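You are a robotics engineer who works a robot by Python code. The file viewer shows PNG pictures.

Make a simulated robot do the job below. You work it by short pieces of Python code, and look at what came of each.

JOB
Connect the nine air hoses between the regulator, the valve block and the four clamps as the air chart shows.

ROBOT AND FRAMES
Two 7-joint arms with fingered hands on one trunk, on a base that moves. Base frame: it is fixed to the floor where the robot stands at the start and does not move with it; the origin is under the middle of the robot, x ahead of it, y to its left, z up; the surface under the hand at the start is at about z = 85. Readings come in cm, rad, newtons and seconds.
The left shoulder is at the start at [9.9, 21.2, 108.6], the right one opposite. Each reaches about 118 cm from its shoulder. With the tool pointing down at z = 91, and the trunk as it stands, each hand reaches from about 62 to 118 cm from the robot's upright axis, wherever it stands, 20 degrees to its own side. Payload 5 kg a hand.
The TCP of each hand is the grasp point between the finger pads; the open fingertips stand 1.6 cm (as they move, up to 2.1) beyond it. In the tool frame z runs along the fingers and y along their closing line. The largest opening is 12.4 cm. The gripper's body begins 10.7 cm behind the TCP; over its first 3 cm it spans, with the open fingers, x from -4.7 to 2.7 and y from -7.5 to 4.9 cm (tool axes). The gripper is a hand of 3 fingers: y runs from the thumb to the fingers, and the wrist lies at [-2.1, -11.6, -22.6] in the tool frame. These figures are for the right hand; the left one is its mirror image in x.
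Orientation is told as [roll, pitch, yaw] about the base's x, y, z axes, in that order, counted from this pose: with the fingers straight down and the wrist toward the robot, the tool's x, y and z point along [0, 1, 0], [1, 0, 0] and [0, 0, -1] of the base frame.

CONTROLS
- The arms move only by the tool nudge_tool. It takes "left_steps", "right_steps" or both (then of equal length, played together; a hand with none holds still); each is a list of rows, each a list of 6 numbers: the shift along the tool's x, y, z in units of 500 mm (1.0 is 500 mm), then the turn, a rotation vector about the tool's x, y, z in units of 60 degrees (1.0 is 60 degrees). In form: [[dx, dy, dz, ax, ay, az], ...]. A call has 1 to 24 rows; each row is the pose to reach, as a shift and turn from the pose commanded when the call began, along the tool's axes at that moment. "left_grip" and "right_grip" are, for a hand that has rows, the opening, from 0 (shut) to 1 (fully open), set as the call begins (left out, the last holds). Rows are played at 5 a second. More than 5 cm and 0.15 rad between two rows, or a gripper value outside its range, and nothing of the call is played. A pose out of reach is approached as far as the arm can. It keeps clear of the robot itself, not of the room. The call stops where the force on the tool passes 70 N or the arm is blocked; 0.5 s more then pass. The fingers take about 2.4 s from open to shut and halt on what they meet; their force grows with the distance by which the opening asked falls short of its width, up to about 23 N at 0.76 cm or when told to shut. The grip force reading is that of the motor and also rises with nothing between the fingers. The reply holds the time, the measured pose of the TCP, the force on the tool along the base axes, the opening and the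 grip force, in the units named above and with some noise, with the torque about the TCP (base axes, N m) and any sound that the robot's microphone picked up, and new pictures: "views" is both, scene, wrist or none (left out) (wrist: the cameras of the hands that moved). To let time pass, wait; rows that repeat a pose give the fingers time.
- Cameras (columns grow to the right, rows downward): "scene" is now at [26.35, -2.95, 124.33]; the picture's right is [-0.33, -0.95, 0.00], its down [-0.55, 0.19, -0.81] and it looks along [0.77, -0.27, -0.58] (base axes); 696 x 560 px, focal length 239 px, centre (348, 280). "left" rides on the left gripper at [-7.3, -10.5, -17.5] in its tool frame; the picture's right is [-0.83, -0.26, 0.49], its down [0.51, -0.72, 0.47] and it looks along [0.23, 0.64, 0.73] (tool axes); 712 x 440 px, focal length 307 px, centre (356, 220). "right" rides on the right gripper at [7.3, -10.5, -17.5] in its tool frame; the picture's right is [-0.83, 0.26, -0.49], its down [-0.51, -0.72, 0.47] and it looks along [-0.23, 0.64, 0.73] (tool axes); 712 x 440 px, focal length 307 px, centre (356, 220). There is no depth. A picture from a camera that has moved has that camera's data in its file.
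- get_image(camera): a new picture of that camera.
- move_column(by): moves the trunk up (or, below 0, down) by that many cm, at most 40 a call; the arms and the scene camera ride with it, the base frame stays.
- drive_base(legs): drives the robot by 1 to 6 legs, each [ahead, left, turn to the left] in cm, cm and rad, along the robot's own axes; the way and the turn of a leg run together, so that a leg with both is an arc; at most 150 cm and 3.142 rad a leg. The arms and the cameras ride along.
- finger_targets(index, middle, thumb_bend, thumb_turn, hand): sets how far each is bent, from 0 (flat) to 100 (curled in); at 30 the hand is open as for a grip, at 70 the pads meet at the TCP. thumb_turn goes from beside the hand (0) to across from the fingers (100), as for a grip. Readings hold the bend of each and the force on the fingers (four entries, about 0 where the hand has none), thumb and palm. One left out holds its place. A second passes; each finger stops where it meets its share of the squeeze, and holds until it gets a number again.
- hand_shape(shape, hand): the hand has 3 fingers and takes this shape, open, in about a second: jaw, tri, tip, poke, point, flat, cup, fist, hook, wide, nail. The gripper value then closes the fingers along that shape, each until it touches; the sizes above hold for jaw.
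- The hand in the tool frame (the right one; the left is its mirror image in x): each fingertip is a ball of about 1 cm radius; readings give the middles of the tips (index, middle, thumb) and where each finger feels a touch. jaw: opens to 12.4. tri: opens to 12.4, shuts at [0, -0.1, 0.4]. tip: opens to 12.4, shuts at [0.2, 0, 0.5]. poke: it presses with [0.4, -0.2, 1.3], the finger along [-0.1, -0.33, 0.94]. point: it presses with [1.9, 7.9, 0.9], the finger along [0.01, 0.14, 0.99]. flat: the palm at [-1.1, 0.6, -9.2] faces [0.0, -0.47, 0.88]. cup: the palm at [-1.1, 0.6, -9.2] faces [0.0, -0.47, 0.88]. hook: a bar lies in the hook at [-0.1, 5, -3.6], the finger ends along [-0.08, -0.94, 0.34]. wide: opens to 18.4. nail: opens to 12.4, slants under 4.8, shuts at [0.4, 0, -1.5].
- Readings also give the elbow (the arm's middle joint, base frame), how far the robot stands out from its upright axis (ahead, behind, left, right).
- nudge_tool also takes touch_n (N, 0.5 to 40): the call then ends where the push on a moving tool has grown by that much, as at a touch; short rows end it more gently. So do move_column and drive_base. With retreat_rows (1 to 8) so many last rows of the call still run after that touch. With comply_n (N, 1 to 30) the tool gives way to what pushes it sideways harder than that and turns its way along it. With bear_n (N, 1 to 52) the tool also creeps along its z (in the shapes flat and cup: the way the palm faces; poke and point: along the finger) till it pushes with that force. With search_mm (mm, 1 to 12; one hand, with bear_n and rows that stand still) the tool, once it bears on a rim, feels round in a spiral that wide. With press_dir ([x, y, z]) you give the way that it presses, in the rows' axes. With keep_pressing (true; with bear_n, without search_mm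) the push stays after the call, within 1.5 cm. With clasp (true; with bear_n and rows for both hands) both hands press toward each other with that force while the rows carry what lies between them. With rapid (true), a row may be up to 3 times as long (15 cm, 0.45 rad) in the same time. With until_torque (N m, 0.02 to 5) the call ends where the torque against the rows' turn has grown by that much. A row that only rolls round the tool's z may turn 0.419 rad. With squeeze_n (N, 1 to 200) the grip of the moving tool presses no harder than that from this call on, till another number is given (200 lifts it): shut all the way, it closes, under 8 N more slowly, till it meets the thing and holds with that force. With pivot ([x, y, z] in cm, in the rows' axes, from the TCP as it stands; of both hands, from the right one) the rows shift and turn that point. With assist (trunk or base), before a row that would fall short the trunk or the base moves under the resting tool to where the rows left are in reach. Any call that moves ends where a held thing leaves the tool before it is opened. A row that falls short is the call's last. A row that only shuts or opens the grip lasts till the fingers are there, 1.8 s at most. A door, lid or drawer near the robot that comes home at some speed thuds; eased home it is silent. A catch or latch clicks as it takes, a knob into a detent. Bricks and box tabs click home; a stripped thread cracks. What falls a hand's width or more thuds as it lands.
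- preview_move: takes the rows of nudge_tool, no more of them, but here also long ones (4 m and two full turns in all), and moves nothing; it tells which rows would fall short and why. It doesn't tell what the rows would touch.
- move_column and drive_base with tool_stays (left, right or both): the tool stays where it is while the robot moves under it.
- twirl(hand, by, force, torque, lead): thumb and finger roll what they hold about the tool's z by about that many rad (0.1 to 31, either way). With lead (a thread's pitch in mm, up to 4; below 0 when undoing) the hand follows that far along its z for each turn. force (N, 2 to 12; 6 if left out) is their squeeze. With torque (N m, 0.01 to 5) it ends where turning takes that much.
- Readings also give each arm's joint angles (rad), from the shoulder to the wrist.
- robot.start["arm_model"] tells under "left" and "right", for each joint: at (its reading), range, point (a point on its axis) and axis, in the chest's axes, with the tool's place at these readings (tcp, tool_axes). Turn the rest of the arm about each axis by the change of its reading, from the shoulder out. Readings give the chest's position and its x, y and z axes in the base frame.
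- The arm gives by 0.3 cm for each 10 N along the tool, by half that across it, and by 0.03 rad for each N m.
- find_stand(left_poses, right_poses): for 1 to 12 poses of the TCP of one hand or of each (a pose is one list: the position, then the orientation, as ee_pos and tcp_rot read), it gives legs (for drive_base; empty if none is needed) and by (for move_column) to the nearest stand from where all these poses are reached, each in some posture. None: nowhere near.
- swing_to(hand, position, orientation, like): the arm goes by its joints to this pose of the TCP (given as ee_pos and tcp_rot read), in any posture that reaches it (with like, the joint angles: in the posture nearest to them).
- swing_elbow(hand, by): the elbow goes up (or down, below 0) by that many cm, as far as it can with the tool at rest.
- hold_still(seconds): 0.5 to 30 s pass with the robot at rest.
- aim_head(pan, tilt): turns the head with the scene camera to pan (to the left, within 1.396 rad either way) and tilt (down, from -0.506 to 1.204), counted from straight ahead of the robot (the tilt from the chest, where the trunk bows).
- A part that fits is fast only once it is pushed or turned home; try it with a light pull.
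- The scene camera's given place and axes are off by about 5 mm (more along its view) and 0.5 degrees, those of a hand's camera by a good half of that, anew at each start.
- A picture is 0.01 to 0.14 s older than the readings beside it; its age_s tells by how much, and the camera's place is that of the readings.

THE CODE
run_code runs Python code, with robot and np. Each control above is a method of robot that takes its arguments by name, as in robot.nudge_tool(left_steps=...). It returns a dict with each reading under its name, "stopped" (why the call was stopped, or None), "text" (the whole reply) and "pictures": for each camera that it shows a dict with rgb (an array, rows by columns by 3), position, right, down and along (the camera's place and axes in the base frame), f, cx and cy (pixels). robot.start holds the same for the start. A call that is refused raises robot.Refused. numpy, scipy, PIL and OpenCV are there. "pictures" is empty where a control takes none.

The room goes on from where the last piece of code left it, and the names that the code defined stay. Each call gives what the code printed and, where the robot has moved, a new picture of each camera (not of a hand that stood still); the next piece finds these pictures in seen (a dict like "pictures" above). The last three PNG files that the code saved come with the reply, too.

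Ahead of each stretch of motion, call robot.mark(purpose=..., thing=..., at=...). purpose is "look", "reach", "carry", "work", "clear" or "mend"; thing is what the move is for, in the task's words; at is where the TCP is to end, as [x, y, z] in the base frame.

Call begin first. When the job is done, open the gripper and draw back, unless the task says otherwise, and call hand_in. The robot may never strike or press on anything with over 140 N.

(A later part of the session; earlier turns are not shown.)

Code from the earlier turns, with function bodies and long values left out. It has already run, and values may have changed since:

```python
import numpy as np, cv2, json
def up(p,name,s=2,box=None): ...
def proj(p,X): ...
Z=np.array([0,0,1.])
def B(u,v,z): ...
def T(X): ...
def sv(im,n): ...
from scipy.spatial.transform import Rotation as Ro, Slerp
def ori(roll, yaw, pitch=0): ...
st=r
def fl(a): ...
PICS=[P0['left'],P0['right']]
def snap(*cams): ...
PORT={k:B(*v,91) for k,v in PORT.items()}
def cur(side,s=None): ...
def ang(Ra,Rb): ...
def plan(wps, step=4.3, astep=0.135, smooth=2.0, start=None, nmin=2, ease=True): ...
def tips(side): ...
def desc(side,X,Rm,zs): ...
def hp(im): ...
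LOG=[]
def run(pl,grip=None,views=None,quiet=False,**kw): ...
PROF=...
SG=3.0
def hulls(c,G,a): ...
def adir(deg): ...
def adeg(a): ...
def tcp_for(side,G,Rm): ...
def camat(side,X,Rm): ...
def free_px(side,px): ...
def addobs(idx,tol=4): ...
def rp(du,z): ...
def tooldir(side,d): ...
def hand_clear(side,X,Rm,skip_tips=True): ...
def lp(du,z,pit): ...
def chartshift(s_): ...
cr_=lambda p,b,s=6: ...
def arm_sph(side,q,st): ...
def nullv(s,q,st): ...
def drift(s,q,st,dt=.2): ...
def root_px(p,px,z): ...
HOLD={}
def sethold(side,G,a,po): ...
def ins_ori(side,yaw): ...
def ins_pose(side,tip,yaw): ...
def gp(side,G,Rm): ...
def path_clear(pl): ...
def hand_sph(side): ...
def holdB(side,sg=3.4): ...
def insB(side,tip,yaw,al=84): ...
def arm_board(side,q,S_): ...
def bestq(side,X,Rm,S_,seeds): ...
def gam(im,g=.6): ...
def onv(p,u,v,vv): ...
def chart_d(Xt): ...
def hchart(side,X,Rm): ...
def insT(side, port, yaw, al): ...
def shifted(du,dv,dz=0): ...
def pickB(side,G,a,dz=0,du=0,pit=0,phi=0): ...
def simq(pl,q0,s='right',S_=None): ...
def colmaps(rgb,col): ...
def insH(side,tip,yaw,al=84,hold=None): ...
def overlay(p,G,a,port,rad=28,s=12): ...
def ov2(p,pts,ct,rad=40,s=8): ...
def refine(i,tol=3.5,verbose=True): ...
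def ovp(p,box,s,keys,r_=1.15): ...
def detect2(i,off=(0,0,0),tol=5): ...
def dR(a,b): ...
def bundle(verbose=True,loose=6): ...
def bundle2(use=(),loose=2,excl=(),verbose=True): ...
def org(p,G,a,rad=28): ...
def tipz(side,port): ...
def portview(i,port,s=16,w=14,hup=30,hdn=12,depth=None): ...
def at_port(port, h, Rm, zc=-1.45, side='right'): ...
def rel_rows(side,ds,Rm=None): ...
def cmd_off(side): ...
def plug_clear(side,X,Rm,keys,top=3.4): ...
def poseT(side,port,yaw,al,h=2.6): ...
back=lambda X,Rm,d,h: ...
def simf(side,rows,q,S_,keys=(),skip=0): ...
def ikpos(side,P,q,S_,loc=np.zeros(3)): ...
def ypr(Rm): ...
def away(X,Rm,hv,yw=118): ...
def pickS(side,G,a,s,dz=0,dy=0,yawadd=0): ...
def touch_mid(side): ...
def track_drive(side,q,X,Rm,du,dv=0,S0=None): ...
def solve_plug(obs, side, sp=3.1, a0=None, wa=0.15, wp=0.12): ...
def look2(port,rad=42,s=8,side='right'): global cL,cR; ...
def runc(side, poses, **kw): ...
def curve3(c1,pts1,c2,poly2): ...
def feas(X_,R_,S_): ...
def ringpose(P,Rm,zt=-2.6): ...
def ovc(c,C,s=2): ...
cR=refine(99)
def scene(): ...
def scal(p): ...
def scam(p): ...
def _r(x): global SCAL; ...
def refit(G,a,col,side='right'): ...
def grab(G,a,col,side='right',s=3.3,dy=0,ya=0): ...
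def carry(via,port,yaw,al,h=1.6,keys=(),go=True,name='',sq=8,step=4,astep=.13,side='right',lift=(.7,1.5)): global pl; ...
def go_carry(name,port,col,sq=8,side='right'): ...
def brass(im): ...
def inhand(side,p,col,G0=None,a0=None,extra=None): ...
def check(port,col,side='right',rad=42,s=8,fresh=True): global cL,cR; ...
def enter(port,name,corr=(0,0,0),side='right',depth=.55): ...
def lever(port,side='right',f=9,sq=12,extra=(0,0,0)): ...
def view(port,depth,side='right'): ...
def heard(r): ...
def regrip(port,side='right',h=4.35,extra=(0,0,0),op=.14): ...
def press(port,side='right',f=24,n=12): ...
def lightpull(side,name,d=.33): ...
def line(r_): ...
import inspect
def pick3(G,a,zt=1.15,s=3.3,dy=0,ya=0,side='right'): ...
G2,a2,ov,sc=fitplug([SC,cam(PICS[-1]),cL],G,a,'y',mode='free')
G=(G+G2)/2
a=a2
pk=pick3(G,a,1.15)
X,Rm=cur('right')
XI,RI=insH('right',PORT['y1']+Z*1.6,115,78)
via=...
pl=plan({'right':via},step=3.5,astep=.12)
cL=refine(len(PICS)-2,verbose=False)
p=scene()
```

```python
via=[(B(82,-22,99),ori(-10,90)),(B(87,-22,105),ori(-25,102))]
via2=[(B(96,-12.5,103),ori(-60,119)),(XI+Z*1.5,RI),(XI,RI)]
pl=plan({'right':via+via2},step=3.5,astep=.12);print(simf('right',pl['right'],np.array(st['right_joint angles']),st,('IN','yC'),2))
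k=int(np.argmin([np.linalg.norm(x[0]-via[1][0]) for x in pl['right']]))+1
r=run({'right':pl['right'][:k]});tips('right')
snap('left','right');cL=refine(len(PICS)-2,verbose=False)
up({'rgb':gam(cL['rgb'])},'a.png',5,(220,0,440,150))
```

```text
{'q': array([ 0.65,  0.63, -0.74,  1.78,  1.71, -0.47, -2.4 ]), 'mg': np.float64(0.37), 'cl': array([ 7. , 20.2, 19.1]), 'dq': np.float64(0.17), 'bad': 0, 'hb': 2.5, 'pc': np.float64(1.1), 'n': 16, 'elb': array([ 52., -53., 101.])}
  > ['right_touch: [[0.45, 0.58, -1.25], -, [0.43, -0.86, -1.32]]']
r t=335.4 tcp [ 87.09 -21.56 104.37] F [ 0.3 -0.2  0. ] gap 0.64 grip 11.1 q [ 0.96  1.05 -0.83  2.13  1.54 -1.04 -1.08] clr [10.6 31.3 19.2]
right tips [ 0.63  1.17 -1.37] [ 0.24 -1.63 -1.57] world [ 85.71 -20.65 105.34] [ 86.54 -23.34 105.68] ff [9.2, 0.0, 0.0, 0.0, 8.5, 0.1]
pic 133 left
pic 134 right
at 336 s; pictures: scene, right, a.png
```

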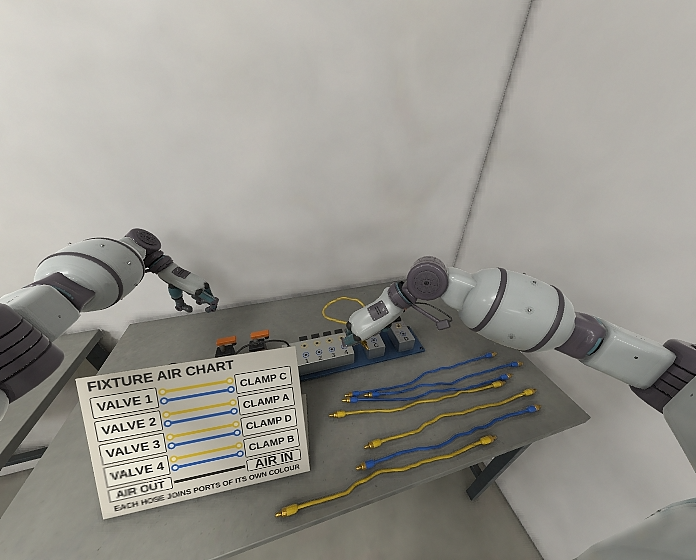

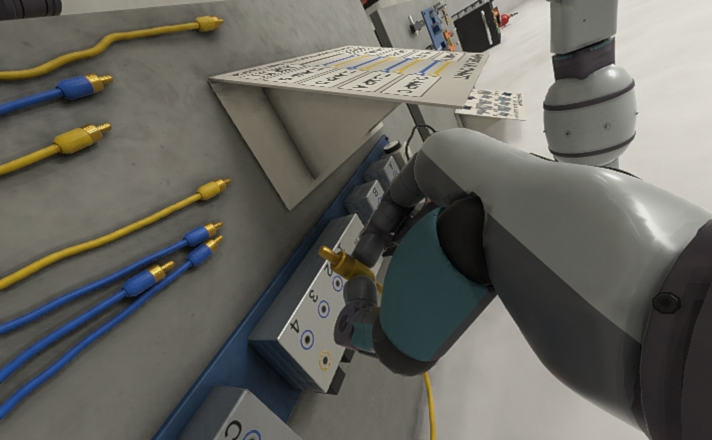

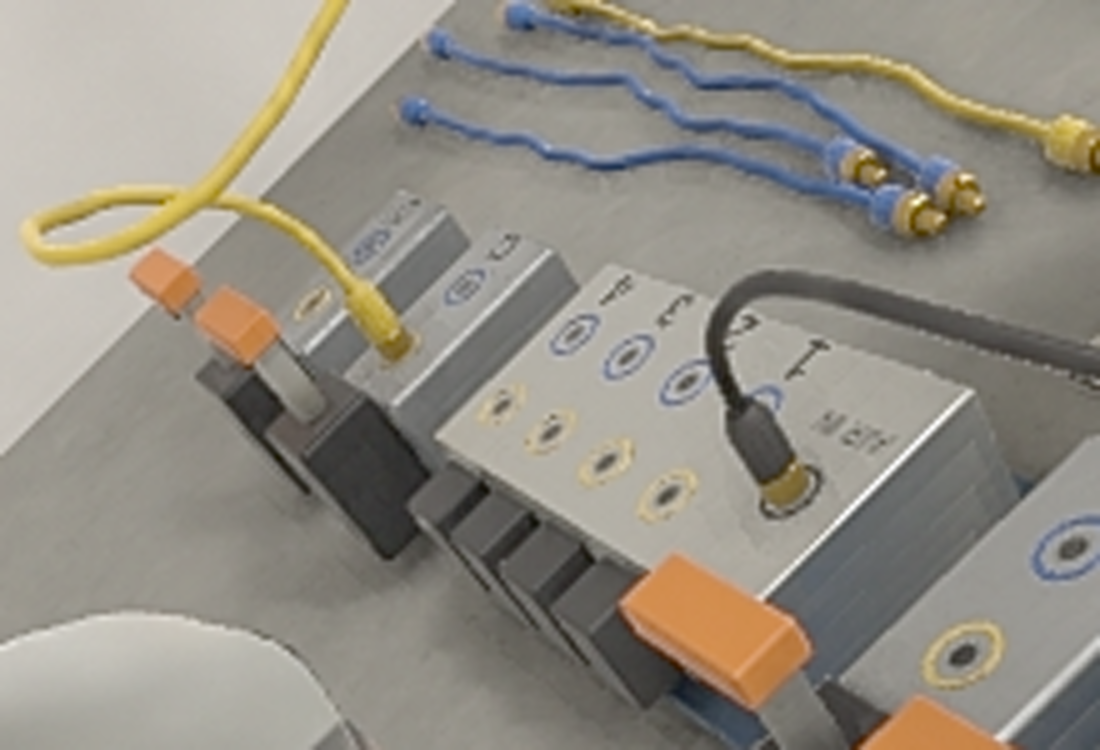

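```python
r=run({'right':pl['right'][k:]});tips('right');print('torque',T(np.array(r['right_torque'])));check('y1','y')
```

```text
> ['right_touch: [[0.57, 0.51, -1.3], -, [0.39, -0.76, -1.41]]']
r t=338.8 tcp [101.23  -6.01  96.08] F [ 0.2  0.7 -0.7] gap 0.77 grip 11.6 q [ 0.64  0.64 -0.73  1.78  1.71 -0.47 -2.4 ] clr [ 8.8 20.2 32.9]
right tips [ 0.8   1.2  -1.44] [ 0.29 -1.66 -1.73] world [99.3  -5.59 95.61] [100.35  -8.26  96.15] ff [9.8, 0.0, 0.1, 0.0, 9.5, 0.0]
torque [ 0.02 -0.   -0.02]
pic 135 left
pic 136 right
inhand G [ 0.79 -0.28 -1.13] a [1.   0.02 0.03] tip [ 3.78 -0.22 -1.03] touch [ 0.48 -0.12 -1.35] cost 1.69
own tip-port [-0.18  0.11  1.54] [-0.17 -0.05 -0.98]
at 339 s; pictures: scene, right, a.png, b.png
```

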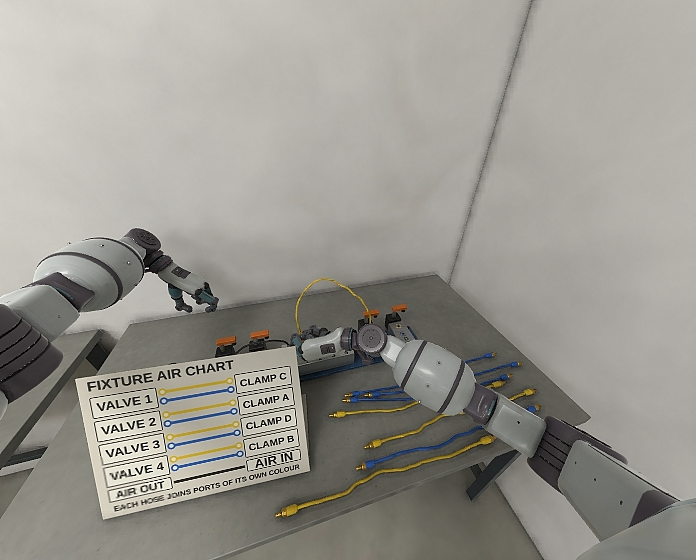

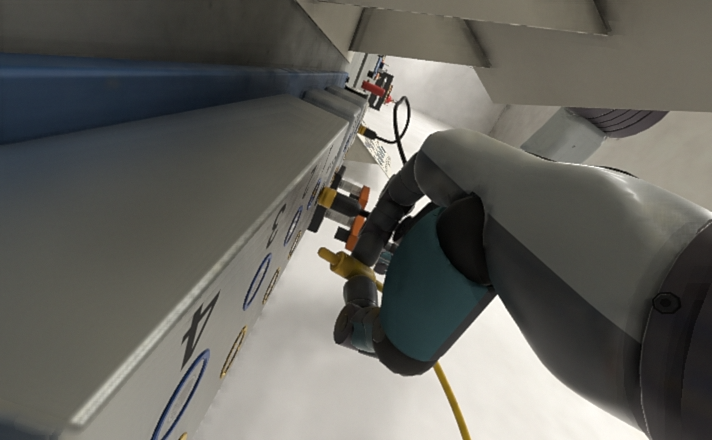

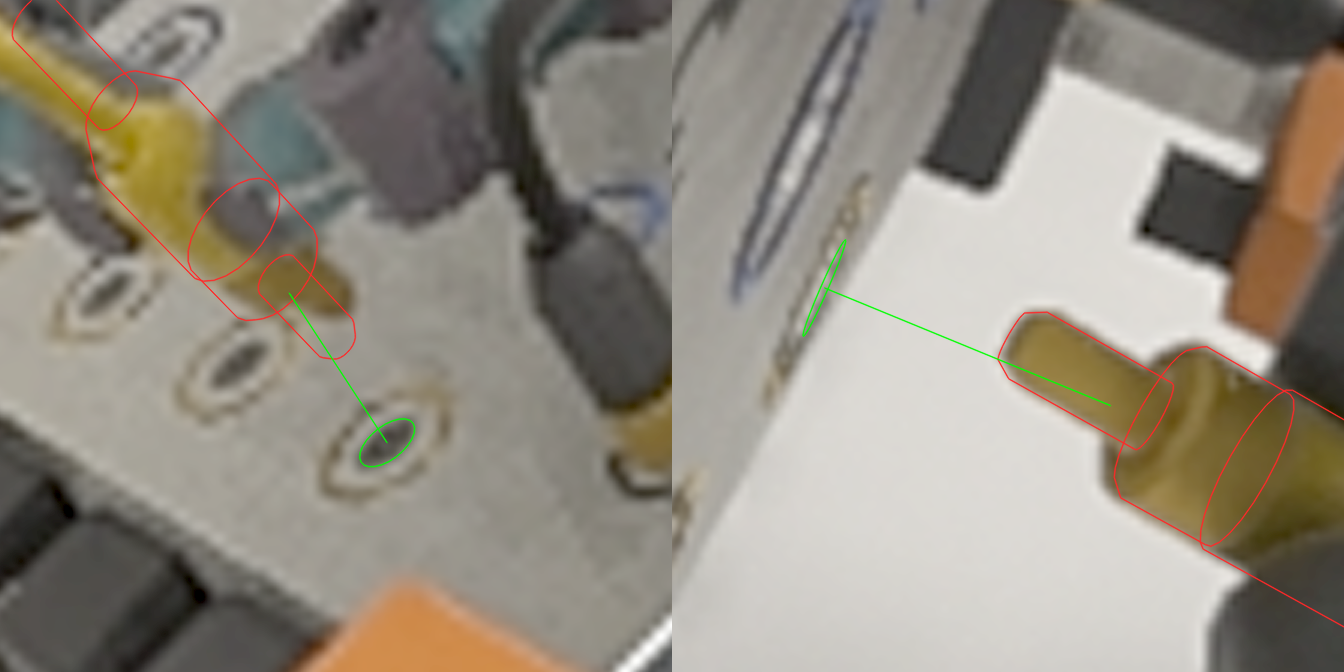

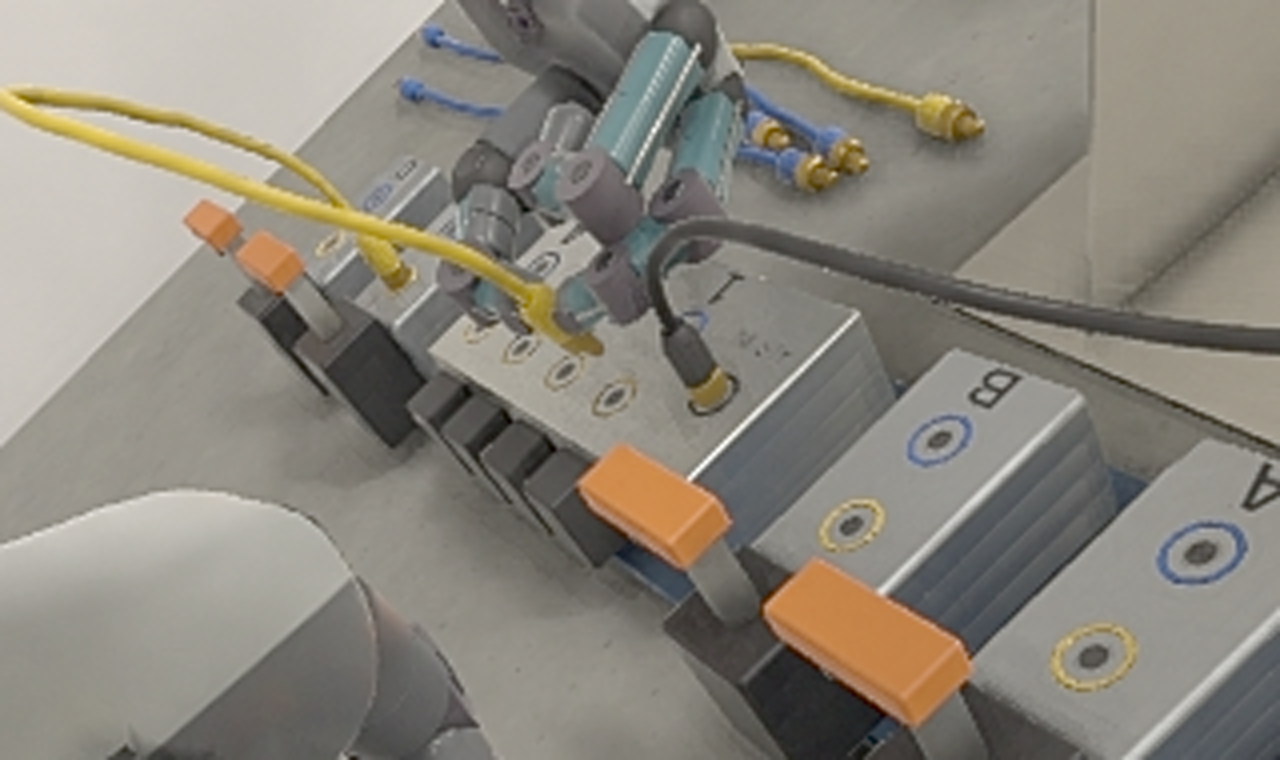

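```python
def tri(port,xyL,xyR=None,tailL=None,side='right',rad=42,s=8):
    X,Rm=cur(side);g,aa=HOLD[side];tip0=X+Rm@(g+aa*SG)
    px=lambda c,xy,r_,s_:np.floor(proj(c,tip0))-r_+np.array(xy,float)/s_
    obs=[(cL,px(cL,xyL,rad*2//3,s*3//2),0),(cR,proj(cR,tip0) if xyR is None else px(cR,np.array(xyR)-[2*(rad*2//3)*(s*3//2),0],rad,s),0),(cR,proj(cR,tip0-Rm@aa*1.8),1.8)]
    if tailL is not None: obs.append((cL,px(cL,tailL,rad*2//3,s*3//2),4.6))
    tip,a=solve_plug(obs,side,sp=3.3,wa=.4,wp=.2);G=tip-a*SG;HOLD[side]=(Rm.T@(G-X),Rm.T@a);print('tip-port',T(tip-PORT[port]),T(a))
    sv(np.hstack([overlay(cL,G,a,PORT[port],rad*2//3,s*3//2),overlay(cR,G,a,PORT[port],rad,s)]),'a.png')
tri('y1',(342,300),(1014,340),(118,128));print(PROF)
```

```text
cost 1.7 tool tip [ 3.89 -0.68 -1.75] a [ 0.98 -0.1  -0.17]
tip-port [-0.64 -0.61  1.59] [-0.29 -0.24 -0.92]
{'nip': [(0, 0.22), (0.15, 0.31), (1.35, 0.31)], 'col': [(1.35, 0.62), (1.45, 0.71), (2.27, 0.71)], 'slv': [(2.27, 0.75), (4.03, 0.75), (4.5, 0.48)], 'hose': [(4.5, 0.33), (6, 0.33)]}
at 339 s; pictures: a.png
```

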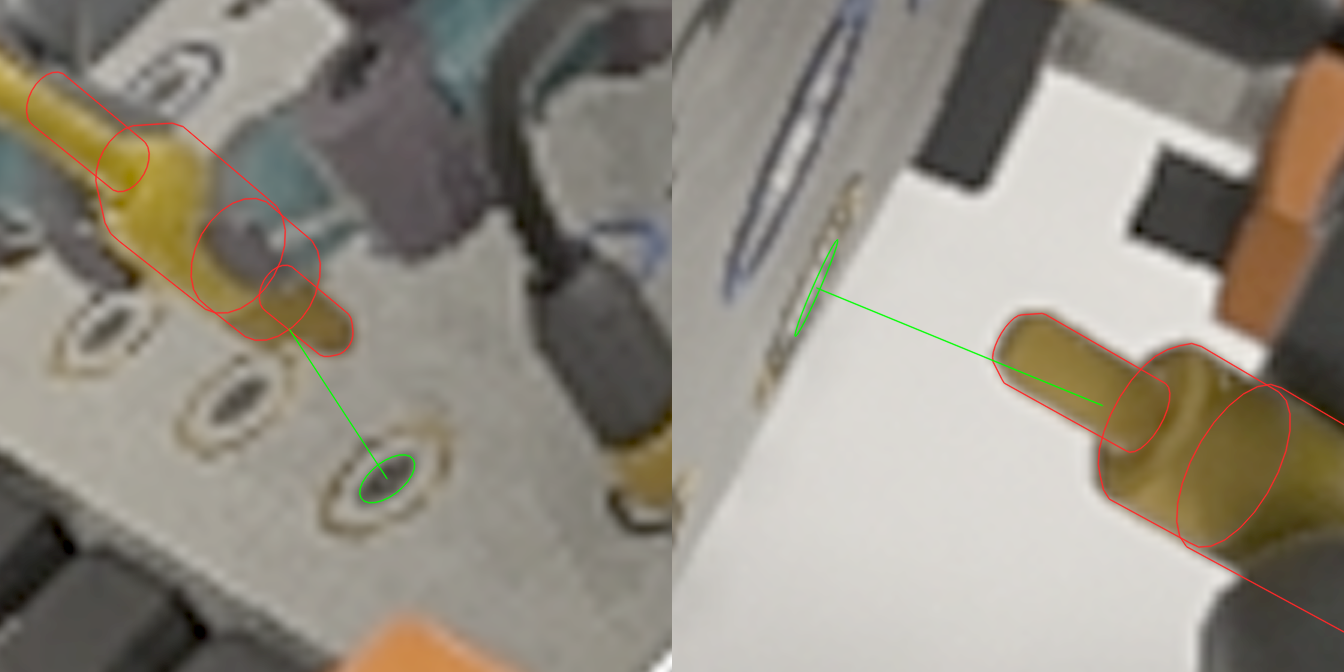

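```python
g,aa=HOLD['right'];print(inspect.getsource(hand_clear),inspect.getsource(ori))
for al,pit in((78,0),(82,0),(82,-4),(82,4),(84,0),(84,-4),(86,0)):
    R_=ori(-al,115,pit);a_=R_@aa;Xs=PORT['y1']-Z*1.25-R_@(g+aa*SG)+0;Xs=at_port('y1',3.0,R_,-1.4)[0]
    X1=PORT['y1']+a_*.6-R_@(g+aa*SG)
    print(al,pit,T(a_),round(np.degrees(np.arccos(-a_[2]))),hand_clear('right',X1,R_),hand_clear('right',Xs,R_),round(plug_clear('right',X1,R_,('IN','yC')),2),round(plug_clear('right',Xs,R_,('IN','yC')),2),simf('right',[(X1,R_)],np.array(st['right_joint angles']),st)['hb'])
```

```text
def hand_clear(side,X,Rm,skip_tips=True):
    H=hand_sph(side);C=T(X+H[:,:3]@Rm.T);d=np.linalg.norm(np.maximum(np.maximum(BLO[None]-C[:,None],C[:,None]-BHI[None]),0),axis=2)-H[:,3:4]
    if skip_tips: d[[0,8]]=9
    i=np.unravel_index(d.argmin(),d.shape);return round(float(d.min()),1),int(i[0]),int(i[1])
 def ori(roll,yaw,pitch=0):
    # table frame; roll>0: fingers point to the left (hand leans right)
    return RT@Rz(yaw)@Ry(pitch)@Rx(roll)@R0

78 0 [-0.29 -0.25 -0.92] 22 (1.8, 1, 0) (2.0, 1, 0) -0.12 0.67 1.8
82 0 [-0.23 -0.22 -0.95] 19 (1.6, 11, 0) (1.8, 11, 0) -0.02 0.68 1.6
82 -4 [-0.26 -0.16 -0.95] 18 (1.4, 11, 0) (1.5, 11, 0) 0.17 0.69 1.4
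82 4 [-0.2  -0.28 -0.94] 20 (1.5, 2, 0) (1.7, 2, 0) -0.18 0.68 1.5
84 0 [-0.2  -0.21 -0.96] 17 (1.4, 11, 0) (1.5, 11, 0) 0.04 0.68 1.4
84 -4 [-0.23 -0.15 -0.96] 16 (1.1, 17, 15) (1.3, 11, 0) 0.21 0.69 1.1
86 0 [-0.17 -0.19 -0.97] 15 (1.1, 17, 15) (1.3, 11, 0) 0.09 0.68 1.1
at 339 s; pictures: none, as the robot has not moved
```

```python
def enter(port,name,corr=(0,0,0),side='right',depth=.55,R_=None):
    X,Rm=cur(side);g,aa=HOLD[side];R_=Rm if R_ is None else R_;a=R_@aa;tp=g+aa*SG;tip=X+Rm@tp
    tgt=lambda d:(PORT[port]-B(*corr)+a*(d/-a[2])-R_@tp,R_)
    robot.mark(purpose='work',thing=name,at=fl(tgt(1.2)[0]))
    h=tip[2]-PORT[port][2];rows=[tgt(-d) for d in ([h*.62] if h>1.2 else [])+[.55,.25,0,-.2,-.4,-depth]]
    if ang(Rm,R_)>.1: Rh=Slerp([0,1],Ro.from_matrix([Rm,R_]))(.5).as_matrix();rows=[((tip+rows[0][0]+R_@tp)/2-Rh@tp,Rh)]+rows
    r=runc(side,rows,touch_n=5);d=tipz(side,port);return d
R_=ori(-83,115,-4);d=enter('y1','yellow hose plug into valve 1',R_=R_);look2('y1',28,12)
```

```text
STOPPED: stopped in row 7 (right hand): the force on the tool changed by as much as was asked; the commanded pose now lies on the row's line, as far along as the tool got
  > ['right_touch: [[0.49, 0.55, -1.25], -, [0.32, -0.89, -1.41]]']
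r t=340.7 tcp [101.78  -5.9   94.77] F [-1.3 -3.   1.6] gap 0.61 grip 11.1 q [ 0.54  0.54 -0.61  1.71  1.9  -0.52 -2.7 ] clr [ 8.6 20.7 36.6]
  tip-port [ 0.11 -0.16  0.03]
pic 137 left
pic 138 right
model tip-port [ 0.11 -0.16  0.03] [-0.24 -0.15 -0.96]
at 341 s; pictures: scene, right, a.png
```

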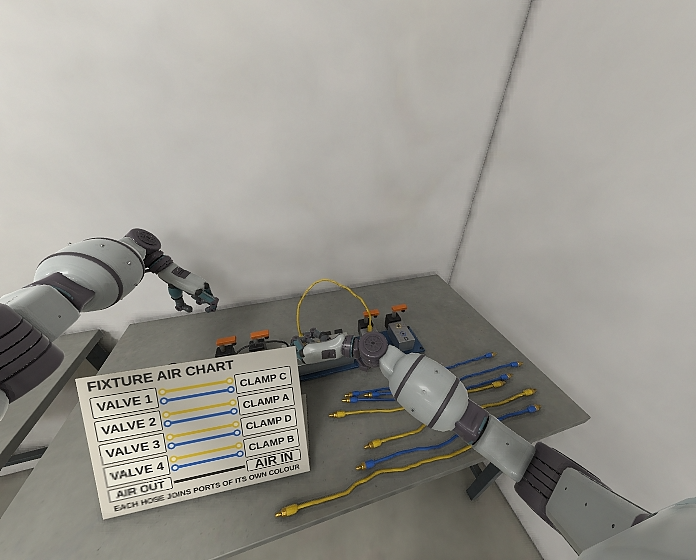

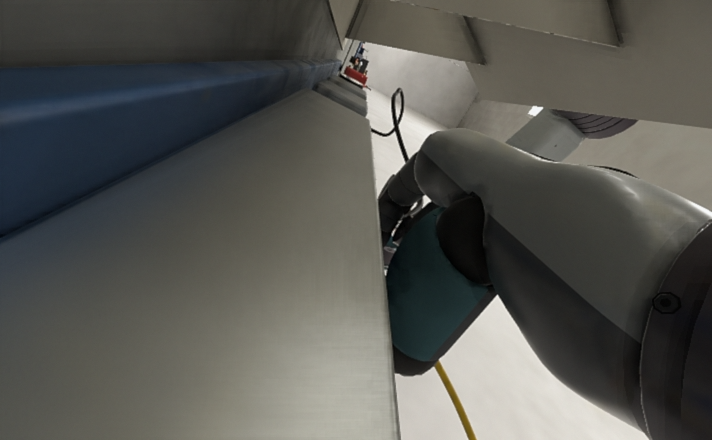

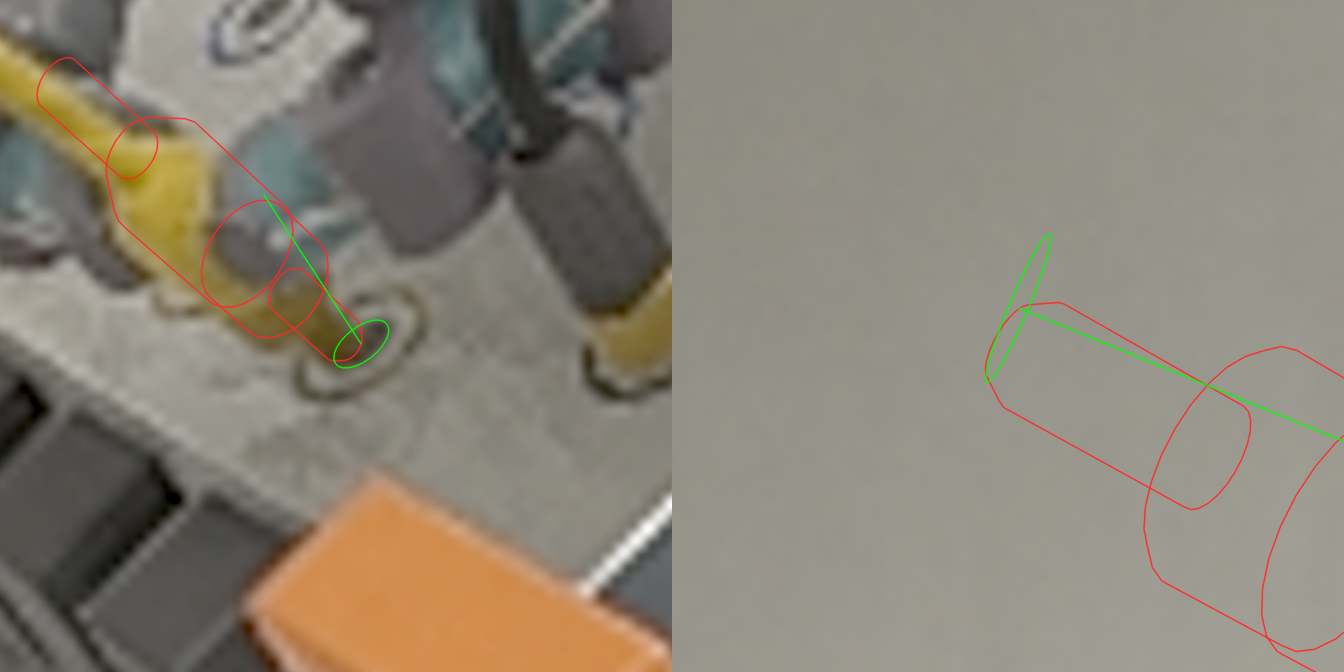

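```python
X,Rm=cur('right');g,aa=HOLD['right'];tp=g+aa*SG;tip=X+Rm@tp;print(robot.start['arm_model']['right']['joints'][6] if 'joints' in robot.start['arm_model']['right'] else robot.start['arm_model']['right'])
for al,yw,pit in((83,115,-4),(83,120,-4),(83,125,-4),(81,125,-4),(81,130,-4),(83,120,-7)):
    R_=ori(-al,yw,pit);X1=tip+B(-.3,0,-.3)-R_@tp;s_=simf('right',[((X+X1)/2,Slerp([0,1],Ro.from_matrix([Rm,R_]))(.5).as_matrix()),(X1,R_)],np.array(st['right_joint angles']),st)
    print(al,yw,pit,T(R_@aa),round(plug_clear('right',X1,R_,('IN',)),2),round(plug_clear('right',X1,R_,('yC',)),2),s_['q'],s_['mg'],s_['hb'])
print(round(plug_clear('right',X,Rm,('IN',)),2))
```

```text
{'at': [0.5517, 2.01795, 0.43668, 1.89333, -1.34303, 1.15698, -2.61607], 'range': [[-1.15192, 2.96706], [-0.40143, 2.56563], [-2.56563, 2.56563], [0.03491, 2.51327], [-2.86234, 2.86234], [-2.00713, 2.00713], [-3.00197, 3.00197]], 'point': [[2.0, -12.8, 0.0], [2.0, -21.17, 0.0], [-1.25, -34.11, 5.28], [-6.79, -63.65, 20.49], [1.77, -60.02, 31.72], [20.22, -46.23, 50.99], [25.48, -46.23, 49.4]], 'axis': [[0.0, -1.0, 0.0], [-0.8517, 0.0, -0.5241], [-0.2266, -0.9017, 0.3683], [-0.7884, 0.3919, 0.4742], [0.6143, 0.4593, 0.6416], [-0.1453, 0.8651, -0.4801], [0.9571, 0.0, -0.2896]], 'slides': [False, False, False, False, False, False, False], 'tcp': [42.87, -44.1, 39.62], 'tool_axes': [[0.0, 1.0, 0.0], [0.8073, 0.0, 0.5901], [0.5901, 0.0, -0.8073]]}
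83 115 -4 [-0.24 -0.15 -0.96] 0.27 9 [ 0.52  0.52 -0.59  1.71  1.88 -0.54 -2.69] 0.3 1.5
83 120 -4 [-0.23 -0.17 -0.96] 0.48 7.56 [ 0.54  0.51 -0.57  1.67  1.94 -0.66 -2.76] 0.24 0.7
83 125 -4 [-0.21 -0.19 -0.96] 0.73 5.74 [ 0.57  0.5  -0.56  1.62  2.   -0.77 -2.81] 0.2 0.4
81 125 -4 [-0.24 -0.21 -0.95] 0.63 5.78 [ 0.59  0.52 -0.58  1.63  1.98 -0.76 -2.75] 0.25 0.5
81 130 -4 [-0.22 -0.23 -0.95] 0.89 4.05 [ 0.62  0.51 -0.58  1.57  2.02 -0.87 -2.8 ] 0.2 0.2
83 120 -7 [-0.25 -0.13 -0.96] 0.64 7.13 [ 0.53  0.5  -0.54  1.65  1.98 -0.68 -2.77] 0.23 0.6
0.28
at 341 s; pictures: none, as the robot has not moved
```

```python
print(line(st))
R_=ori(-83,118,-6);X1=tip+B(-.3,0,0)-R_@tp;S_=Slerp([0,1],Ro.from_matrix([Rm,R_]))
rows=[(tip+B(-.3,0,0)*t-S_(t).as_matrix()@tp,S_(t).as_matrix()) for t in(.33,.66,1,1,1)]
r=run({'right':rows},bear_n=3,press_dir=tooldir('right',-Z));tipz('right','y1');print(line(r));look2('y1',28,12)
```

```text
F [-1.33 -3.02  1.6 ] acts at [97.41 -4.08 94.3 ]
  > ['right_mean force: [0.36, -1.0, 0.91]', 'right_touch: [[0.52, 0.52, -1.22], -, [0.45, -0.91, -1.44]]']
r t=341.9 tcp [101.48  -5.77  94.62] F [ 0.2 -1.9  1.2] gap 0.61 grip 10.6 q [ 0.54  0.52 -0.58  1.68  1.97 -0.6  -2.75] clr [ 8.7 21.5 37.4]
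  tip-port [-0.2  -0.01 -0.13]
F [ 0.19 -1.86  1.2 ] acts at [98.84 -1.54 94.3 ]
pic 139 left
pic 140 right
model tip-port [-0.2  -0.01 -0.13] [-0.25 -0.14 -0.96]
at 342 s; pictures: scene, a.png
```

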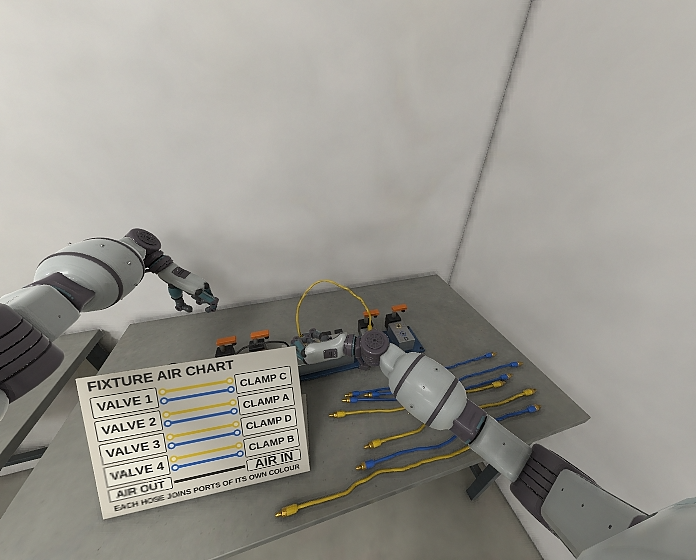

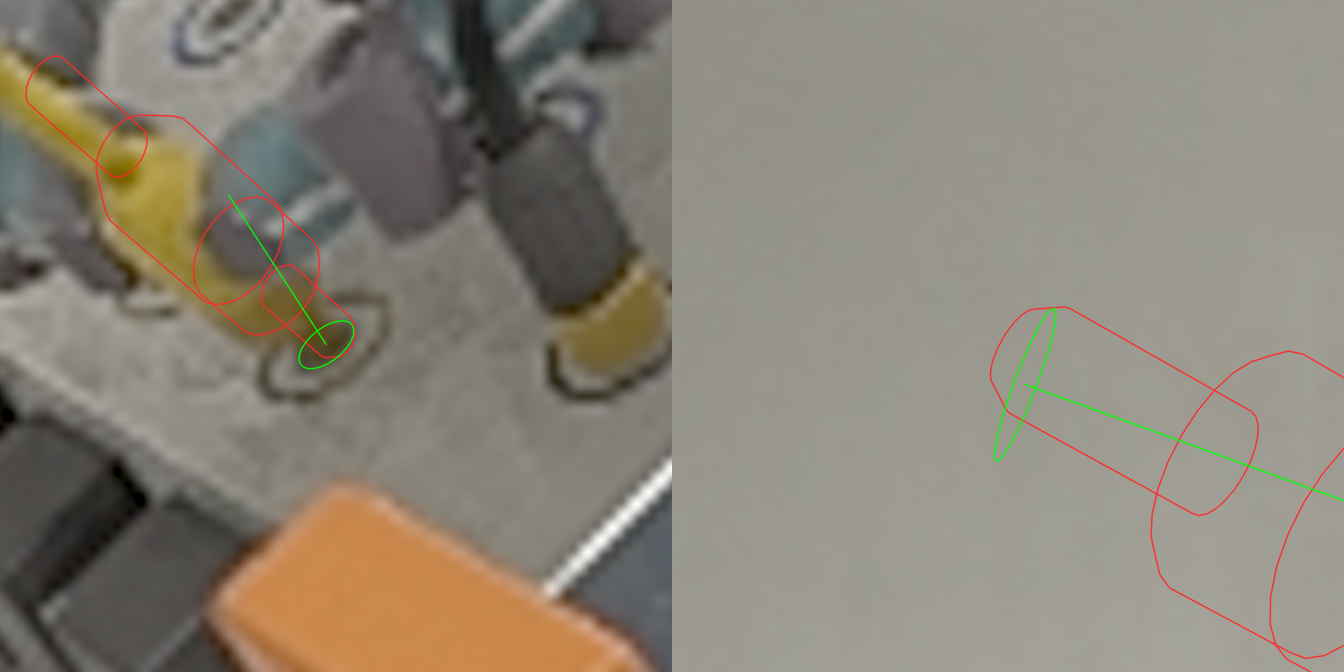

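```python
r=run(rel_rows('right',[B(-.1,-.08,-.15),B(-.2,-.15,-.3),B(-.3,-.22,-.42)]),touch_n=6);tipz('right','y1')
lever('y1',extra=(-.1,.05,0));print(line(st));view('y1',.8)
```

```text
STOPPED: stopped in row 3 (right hand): the force on the tool changed by as much as was asked; the commanded pose now lies on the row's line, as far along as the tool got
  > ['right_touch: [[0.5, 0.48, -1.14], -, [0.31, -0.72, -1.43]]']
r t=343.4 tcp [101.28  -5.82  94.3 ] F [-0.3 -0.2  4.3] gap 0.61 grip 11.3 q [ 0.53  0.52 -0.57  1.68  1.97 -0.61 -2.75] clr [ 8.8 21.8 37.3]
  tip-port [-0.4  -0.06 -0.45]
lever by [-0.36 -0.4   0.  ]
  > ['right_mean force: [0.67, 0.69, 6.03]', 'right_touch: [[0.46, 0.63, -1.24], -, [0.36, -0.83, -1.4]]']
r t=345.5 tcp [100.88  -6.17  94.32] F [1.  0.2 8.7] gap 0.56 grip 12.4 q [ 0.52  0.52 -0.56  1.69  1.97 -0.61 -2.76] clr [ 8.6 21.9 37.2]
right tips [ 0.68  1.14 -1.33] [ 0.22 -1.54 -1.6 ] world [99.09 -5.78 93.93] [100.17  -8.28  94.14] ff [11.2, 0.1, 0.0, 0.0, 10.9, 0.1]
pinch-port [-0.15  0.18  3.01]
F [0.95 0.24 8.7 ] acts at [100.15  -6.42  94.3 ]
pic 141 left
pic 142 right
model tip-port [ 0.   0.  -0.8] [ 0. -0. -1.]
at 346 s; pictures: scene, right, a.png
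```

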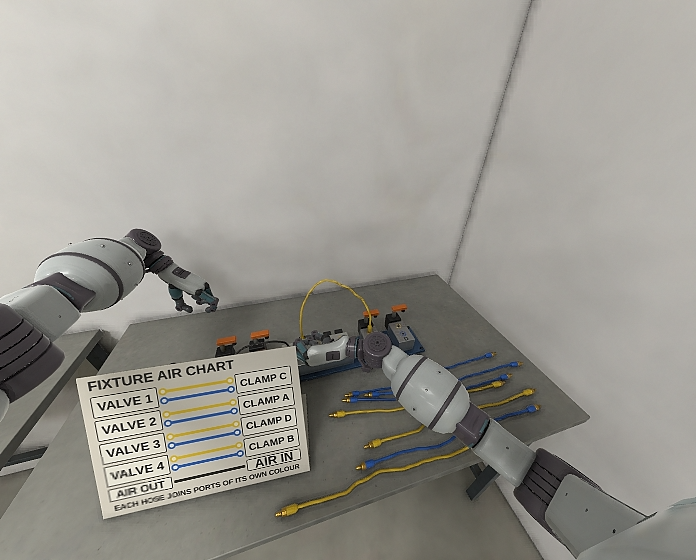

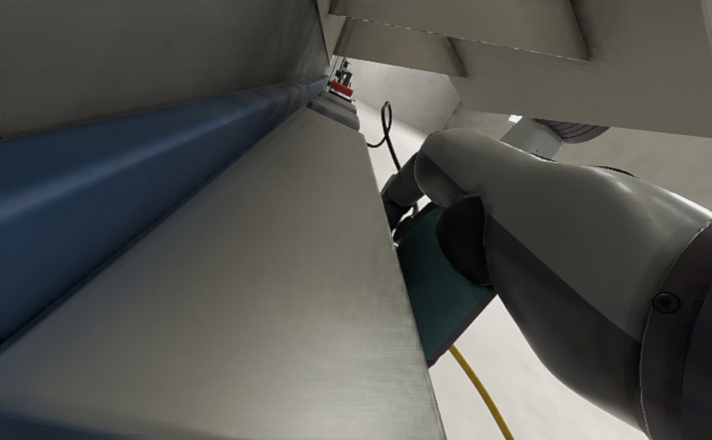

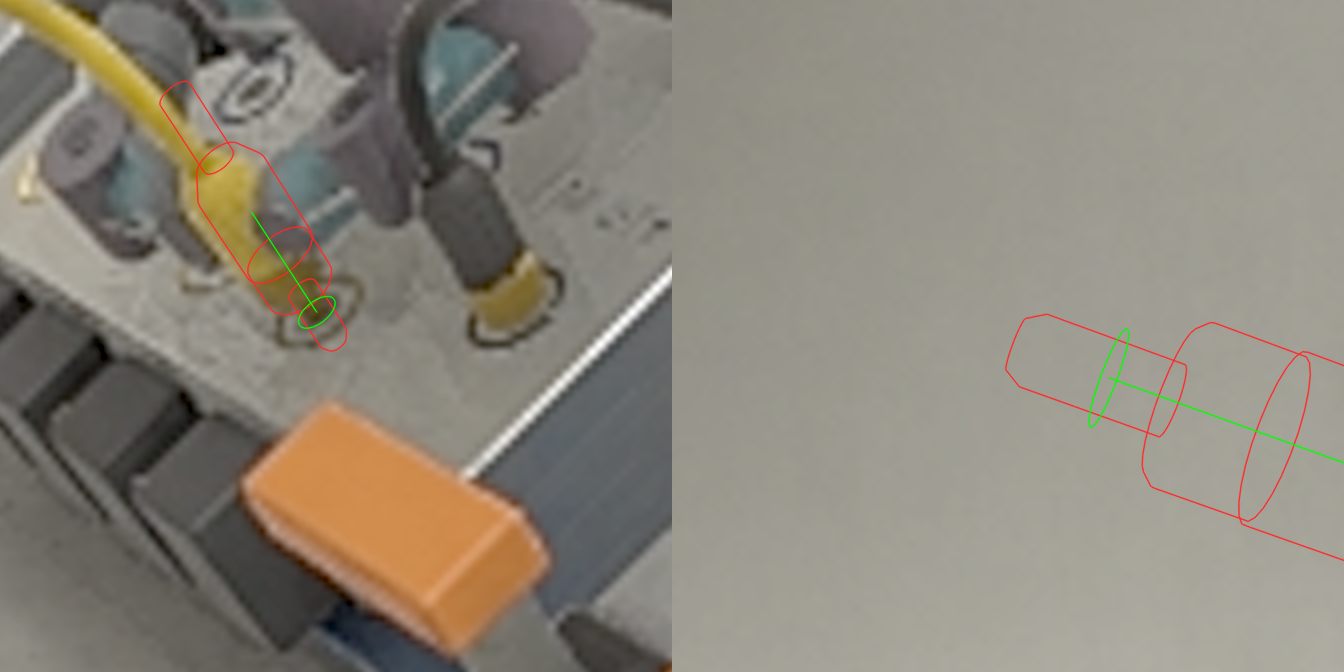

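```python
d=B(-.3,-.1,0)
r=run(rel_rows('right',[d*k/3 for k in(1,2,3,3,3,3)]),grip={'right':0},squeeze_n=20,bear_n=15,press_dir=tooldir('right',-Z));tips('right');print(heard(r),line(r))
X,Rm=cur('right');print('pinch-port',T(X+Rm@touch_mid('right')-PORT['y1']));view('y1',.85);sv(portview(cL,'y1',depth=.85),'b.png')
```

```text
> ['right_mean force: [1.04, 1.22, 10.62]', 'right_touch: [[0.44, 0.61, -1.05], -, [0.3, -0.72, -1.21]]']
r t=346.9 tcp [100.72  -6.4   93.66] F [ 1.   0.9 10.8] gap 0.49 grip 19.5 q [ 0.5   0.52 -0.56  1.68  1.97 -0.62 -2.78] clr [ 8.5 22.  37.4]
right tips [ 0.68  1.14 -1.33] [ 0.07 -1.43 -1.73] world [98.93 -6.   93.26] [99.87 -8.48 93.65] ff [18.9, 0.0, 0.0, 0.0, 19.0, 0.0]
[] F [ 0.96  0.85 10.8 ] acts at [99.8  -6.66 94.3 ]
pinch-port [-0.16  0.09  2.37]
pic 143 left
pic 144 right
model tip-port [ 0.    0.   -0.85] [-0.  0. -1.]
at 347 s; pictures: scene, right, a.png, b.png
```

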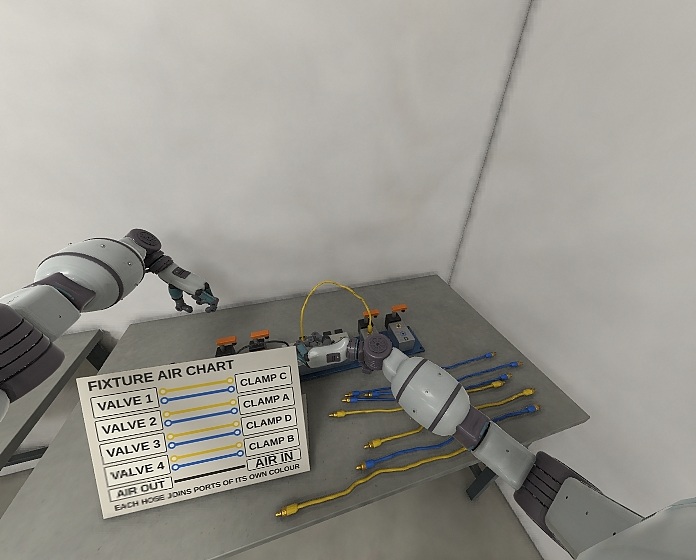

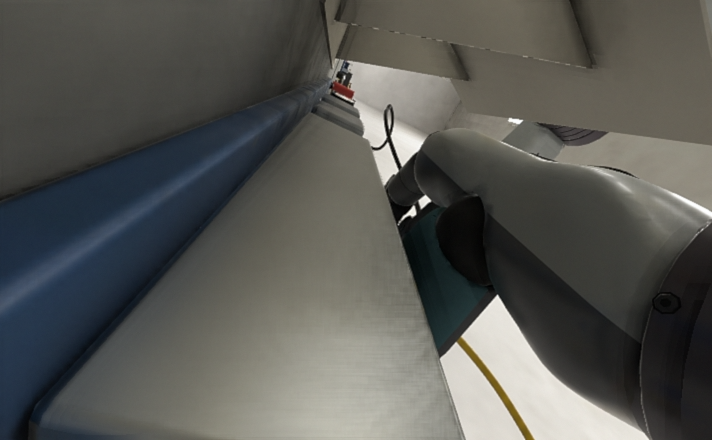

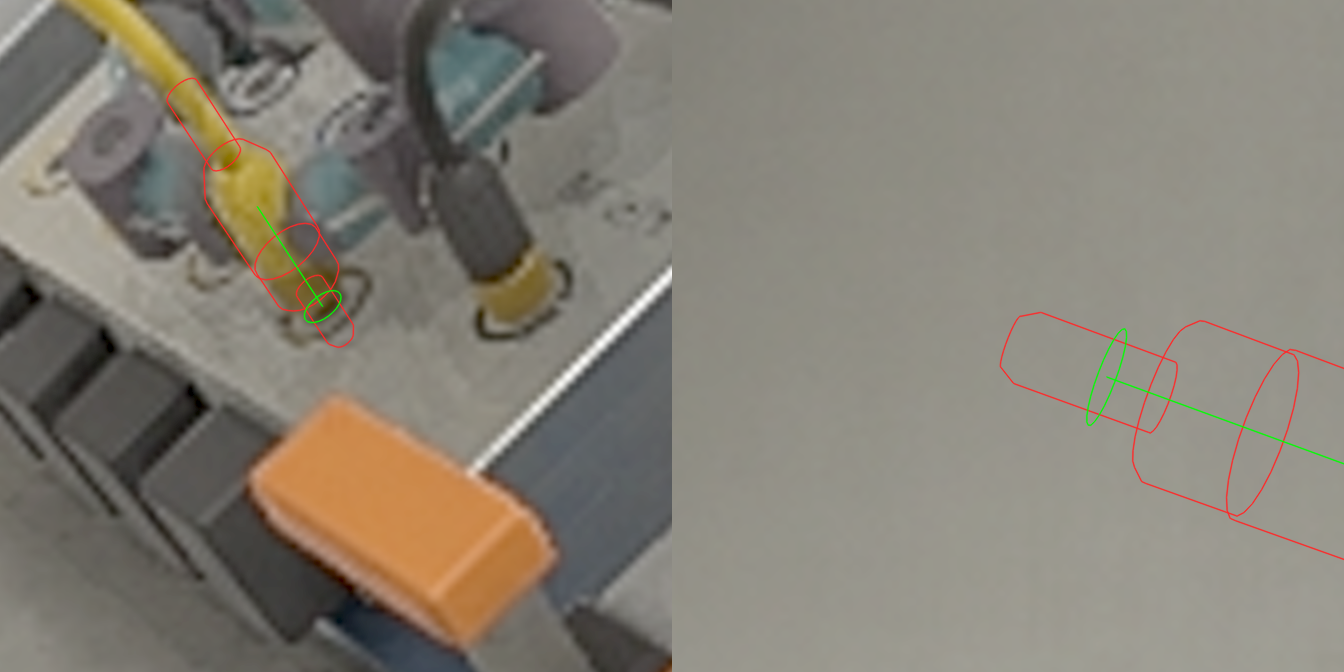

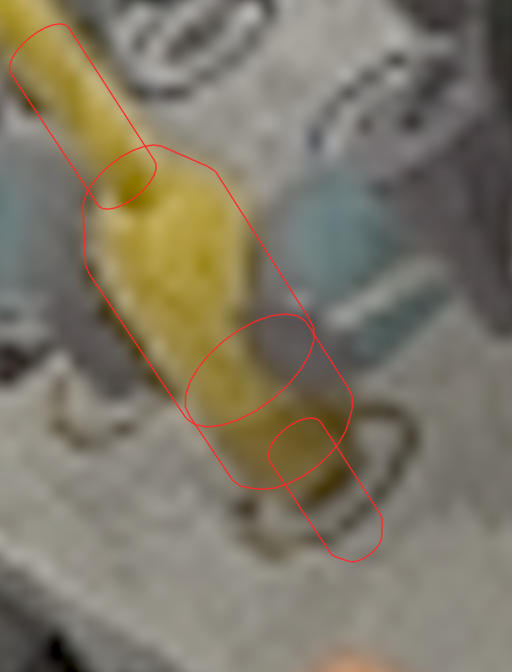

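```python
for i in list(range(34,46))+list(range(79,86)):
    s0,p_,r_=LOG[i];print(i,r_['time'],T(np.array(r_['right_ee_pos'])).round(2),r_['right_finger_gap'],r_['right_grip_force'],r_.get('right_mean force'),r_.get('right_touch'),heard(r_))
X,Rm=cur('right');print(hand_clear('right',X,Rm),hand_clear('right',X-Z*.5,Rm))
```

```text
34 193.5 [98.76 -1.82 94.25] 0.58 9.5 None [[0.34, 0.48, -0.92], None, [-0.01, -0.94, -0.78]] []
35 196.8 [98.67 -1.6  93.69] 0.67 13.0 None [[0.05, 0.33, -0.79], None, [-0.16, -0.85, -1.11]] []
36 199.0 [98.69 -1.78 93.16] 0.53 23.6 [-2.9, 0.25, 11.32] [[0.43, 0.47, -1.06], None, [0.0, -0.66, -1.21]] []
37 200.3 [99.29 -1.82 94.99] 2.33 0.0 None None []
38 201.4 [99.33 -1.82 95.68] 0.11 2.6 [-0.3, -0.15, 0.66] [[0.99, 0.37, -1.41], None, None] []
39 203.6 [99.3  -1.52 95.15] 0.02 20.1 [-1.0, 2.12, 19.59] [[1.09, 0.41, -1.71], None, [0.91, -0.73, -1.72]] ['heard: snap']
40 205.1 [99.39 -1.59 96.55] 0.01 20.3 [-0.56, 2.1, -3.96] [[1.21, 0.23, -1.4], None, [1.09, -0.7, -1.62]] ['heard: pop']
41 207.0 [99.39 -1.68 95.15] 0.01 20.5 [-0.86, 2.23, 16.88] [[1.15, 0.32, -1.43], None, [0.79, -0.78, -1.57]] ['heard: snap']
42 208.7 [99.33 -1.58 95.33] 0.01 19.8 [-1.94, 2.76, -3.31] [[1.18, 0.24, -1.57], None, [1.2, -0.7, -1.63]] []
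43 211.9 [93.88 -6.61 98.21] 2.73 0.0 None None []
44 215.5 [ 82.73 -14.35  85.68] 2.73 0.1 None None []
45 217.0 [ 85.58 -13.98  84.92] 2.75 0.0 None [None, None, [-0.14, -3.08, -0.93]] []
79 294.4 [101.83 -30.31  94.23] 0.65 7.9 None [[0.39, 0.4, -1.02], None, [0.25, -0.9, -1.18]] []
80 295.4 [101.48 -30.21  94.15] 0.64 8.2 None [[0.44, 0.36, -1.11], None, [0.13, -0.84, -1.2]] []
81 296.8 [101.29 -30.05  93.73] 0.48 12.2 [0.47, 0.73, 5.25] [[0.4, 0.39, -0.99], None, [0.14, -0.93, -1.18]] []
82 298.3 [101.55 -30.37  95.75] 1.91 0.0 None None []
83 302.2 [101.58 -30.13  95.19] 0.0 19.9 [0.02, 3.27, 23.13] [[0.98, 0.43, -1.28], None, [0.49, -0.63, -0.96]] []
84 304.0 [101.45 -29.9   95.12] 0.0 20.3 [0.02, 1.3, 29.29] [[0.82, 0.41, -1.18], None, [0.5, -0.54, -0.82]] []
85 305.6 [101.06 -30.14  94.64] 0.0 20.5 [3.02, 4.12, 24.42] [[0.89, 0.45, -1.2], None, [0.62, -0.6, -0.84]] ['heard: snap']
(0.6, 11, 0) (0.1, 11, 0)
at 347 s; pictures: none, as the robot has not moved
```

```python
r=regrip('y1',extra=(-.1,-.05,0),op=.13);print(line(r))
ok=press('y1',n=10);print(ok,line(st));view('y1',1.25)
```

```text
r t=348.5 tcp [100.96  -6.26  95.72] F [ 0.6 -0.6 -0.1] gap 1.69 grip 0.1 q [ 0.53  0.53 -0.56  1.71  1.94 -0.6  -2.71] clr [ 8.9 21.5 37. ]
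F [ 0.61 -0.61 -0.1 ] acts at [119.48 -28.01  94.3 ]
  > ['right_mean force: [-2.55, 0.56, 22.81]', 'right_touch: [[0.8, 0.37, -1.19], -, [0.44, -0.6, -1.36]]', 'heard: snap']
r t=352.5 tcp [100.89  -6.23  94.8 ] F [-2.9  0.4 24.3] gap 0.0 grip 19.4 q [ 0.52  0.52 -0.56  1.69  1.95 -0.62 -2.74] clr [ 8.7 21.7 37.5]
right tips [ 0.65  0.92 -1.37] [ 0.03 -1.13 -1.66] world [99.17 -6.04 94.42] [99.96 -8.01 94.85] ff [20.4, 0.0, 0.0, 0.0, 11.4, 0.1]
pinch-port [-0.12  0.15  3.28]
True F [-2.88  0.39 24.3 ] acts at [99.63 -6.64 94.3 ]
pic 145 left
pic 146 right
model tip-port [ 0.    0.   -1.25] [-0.  0. -1.]
at 353 s; pictures: scene, right, a.png
```

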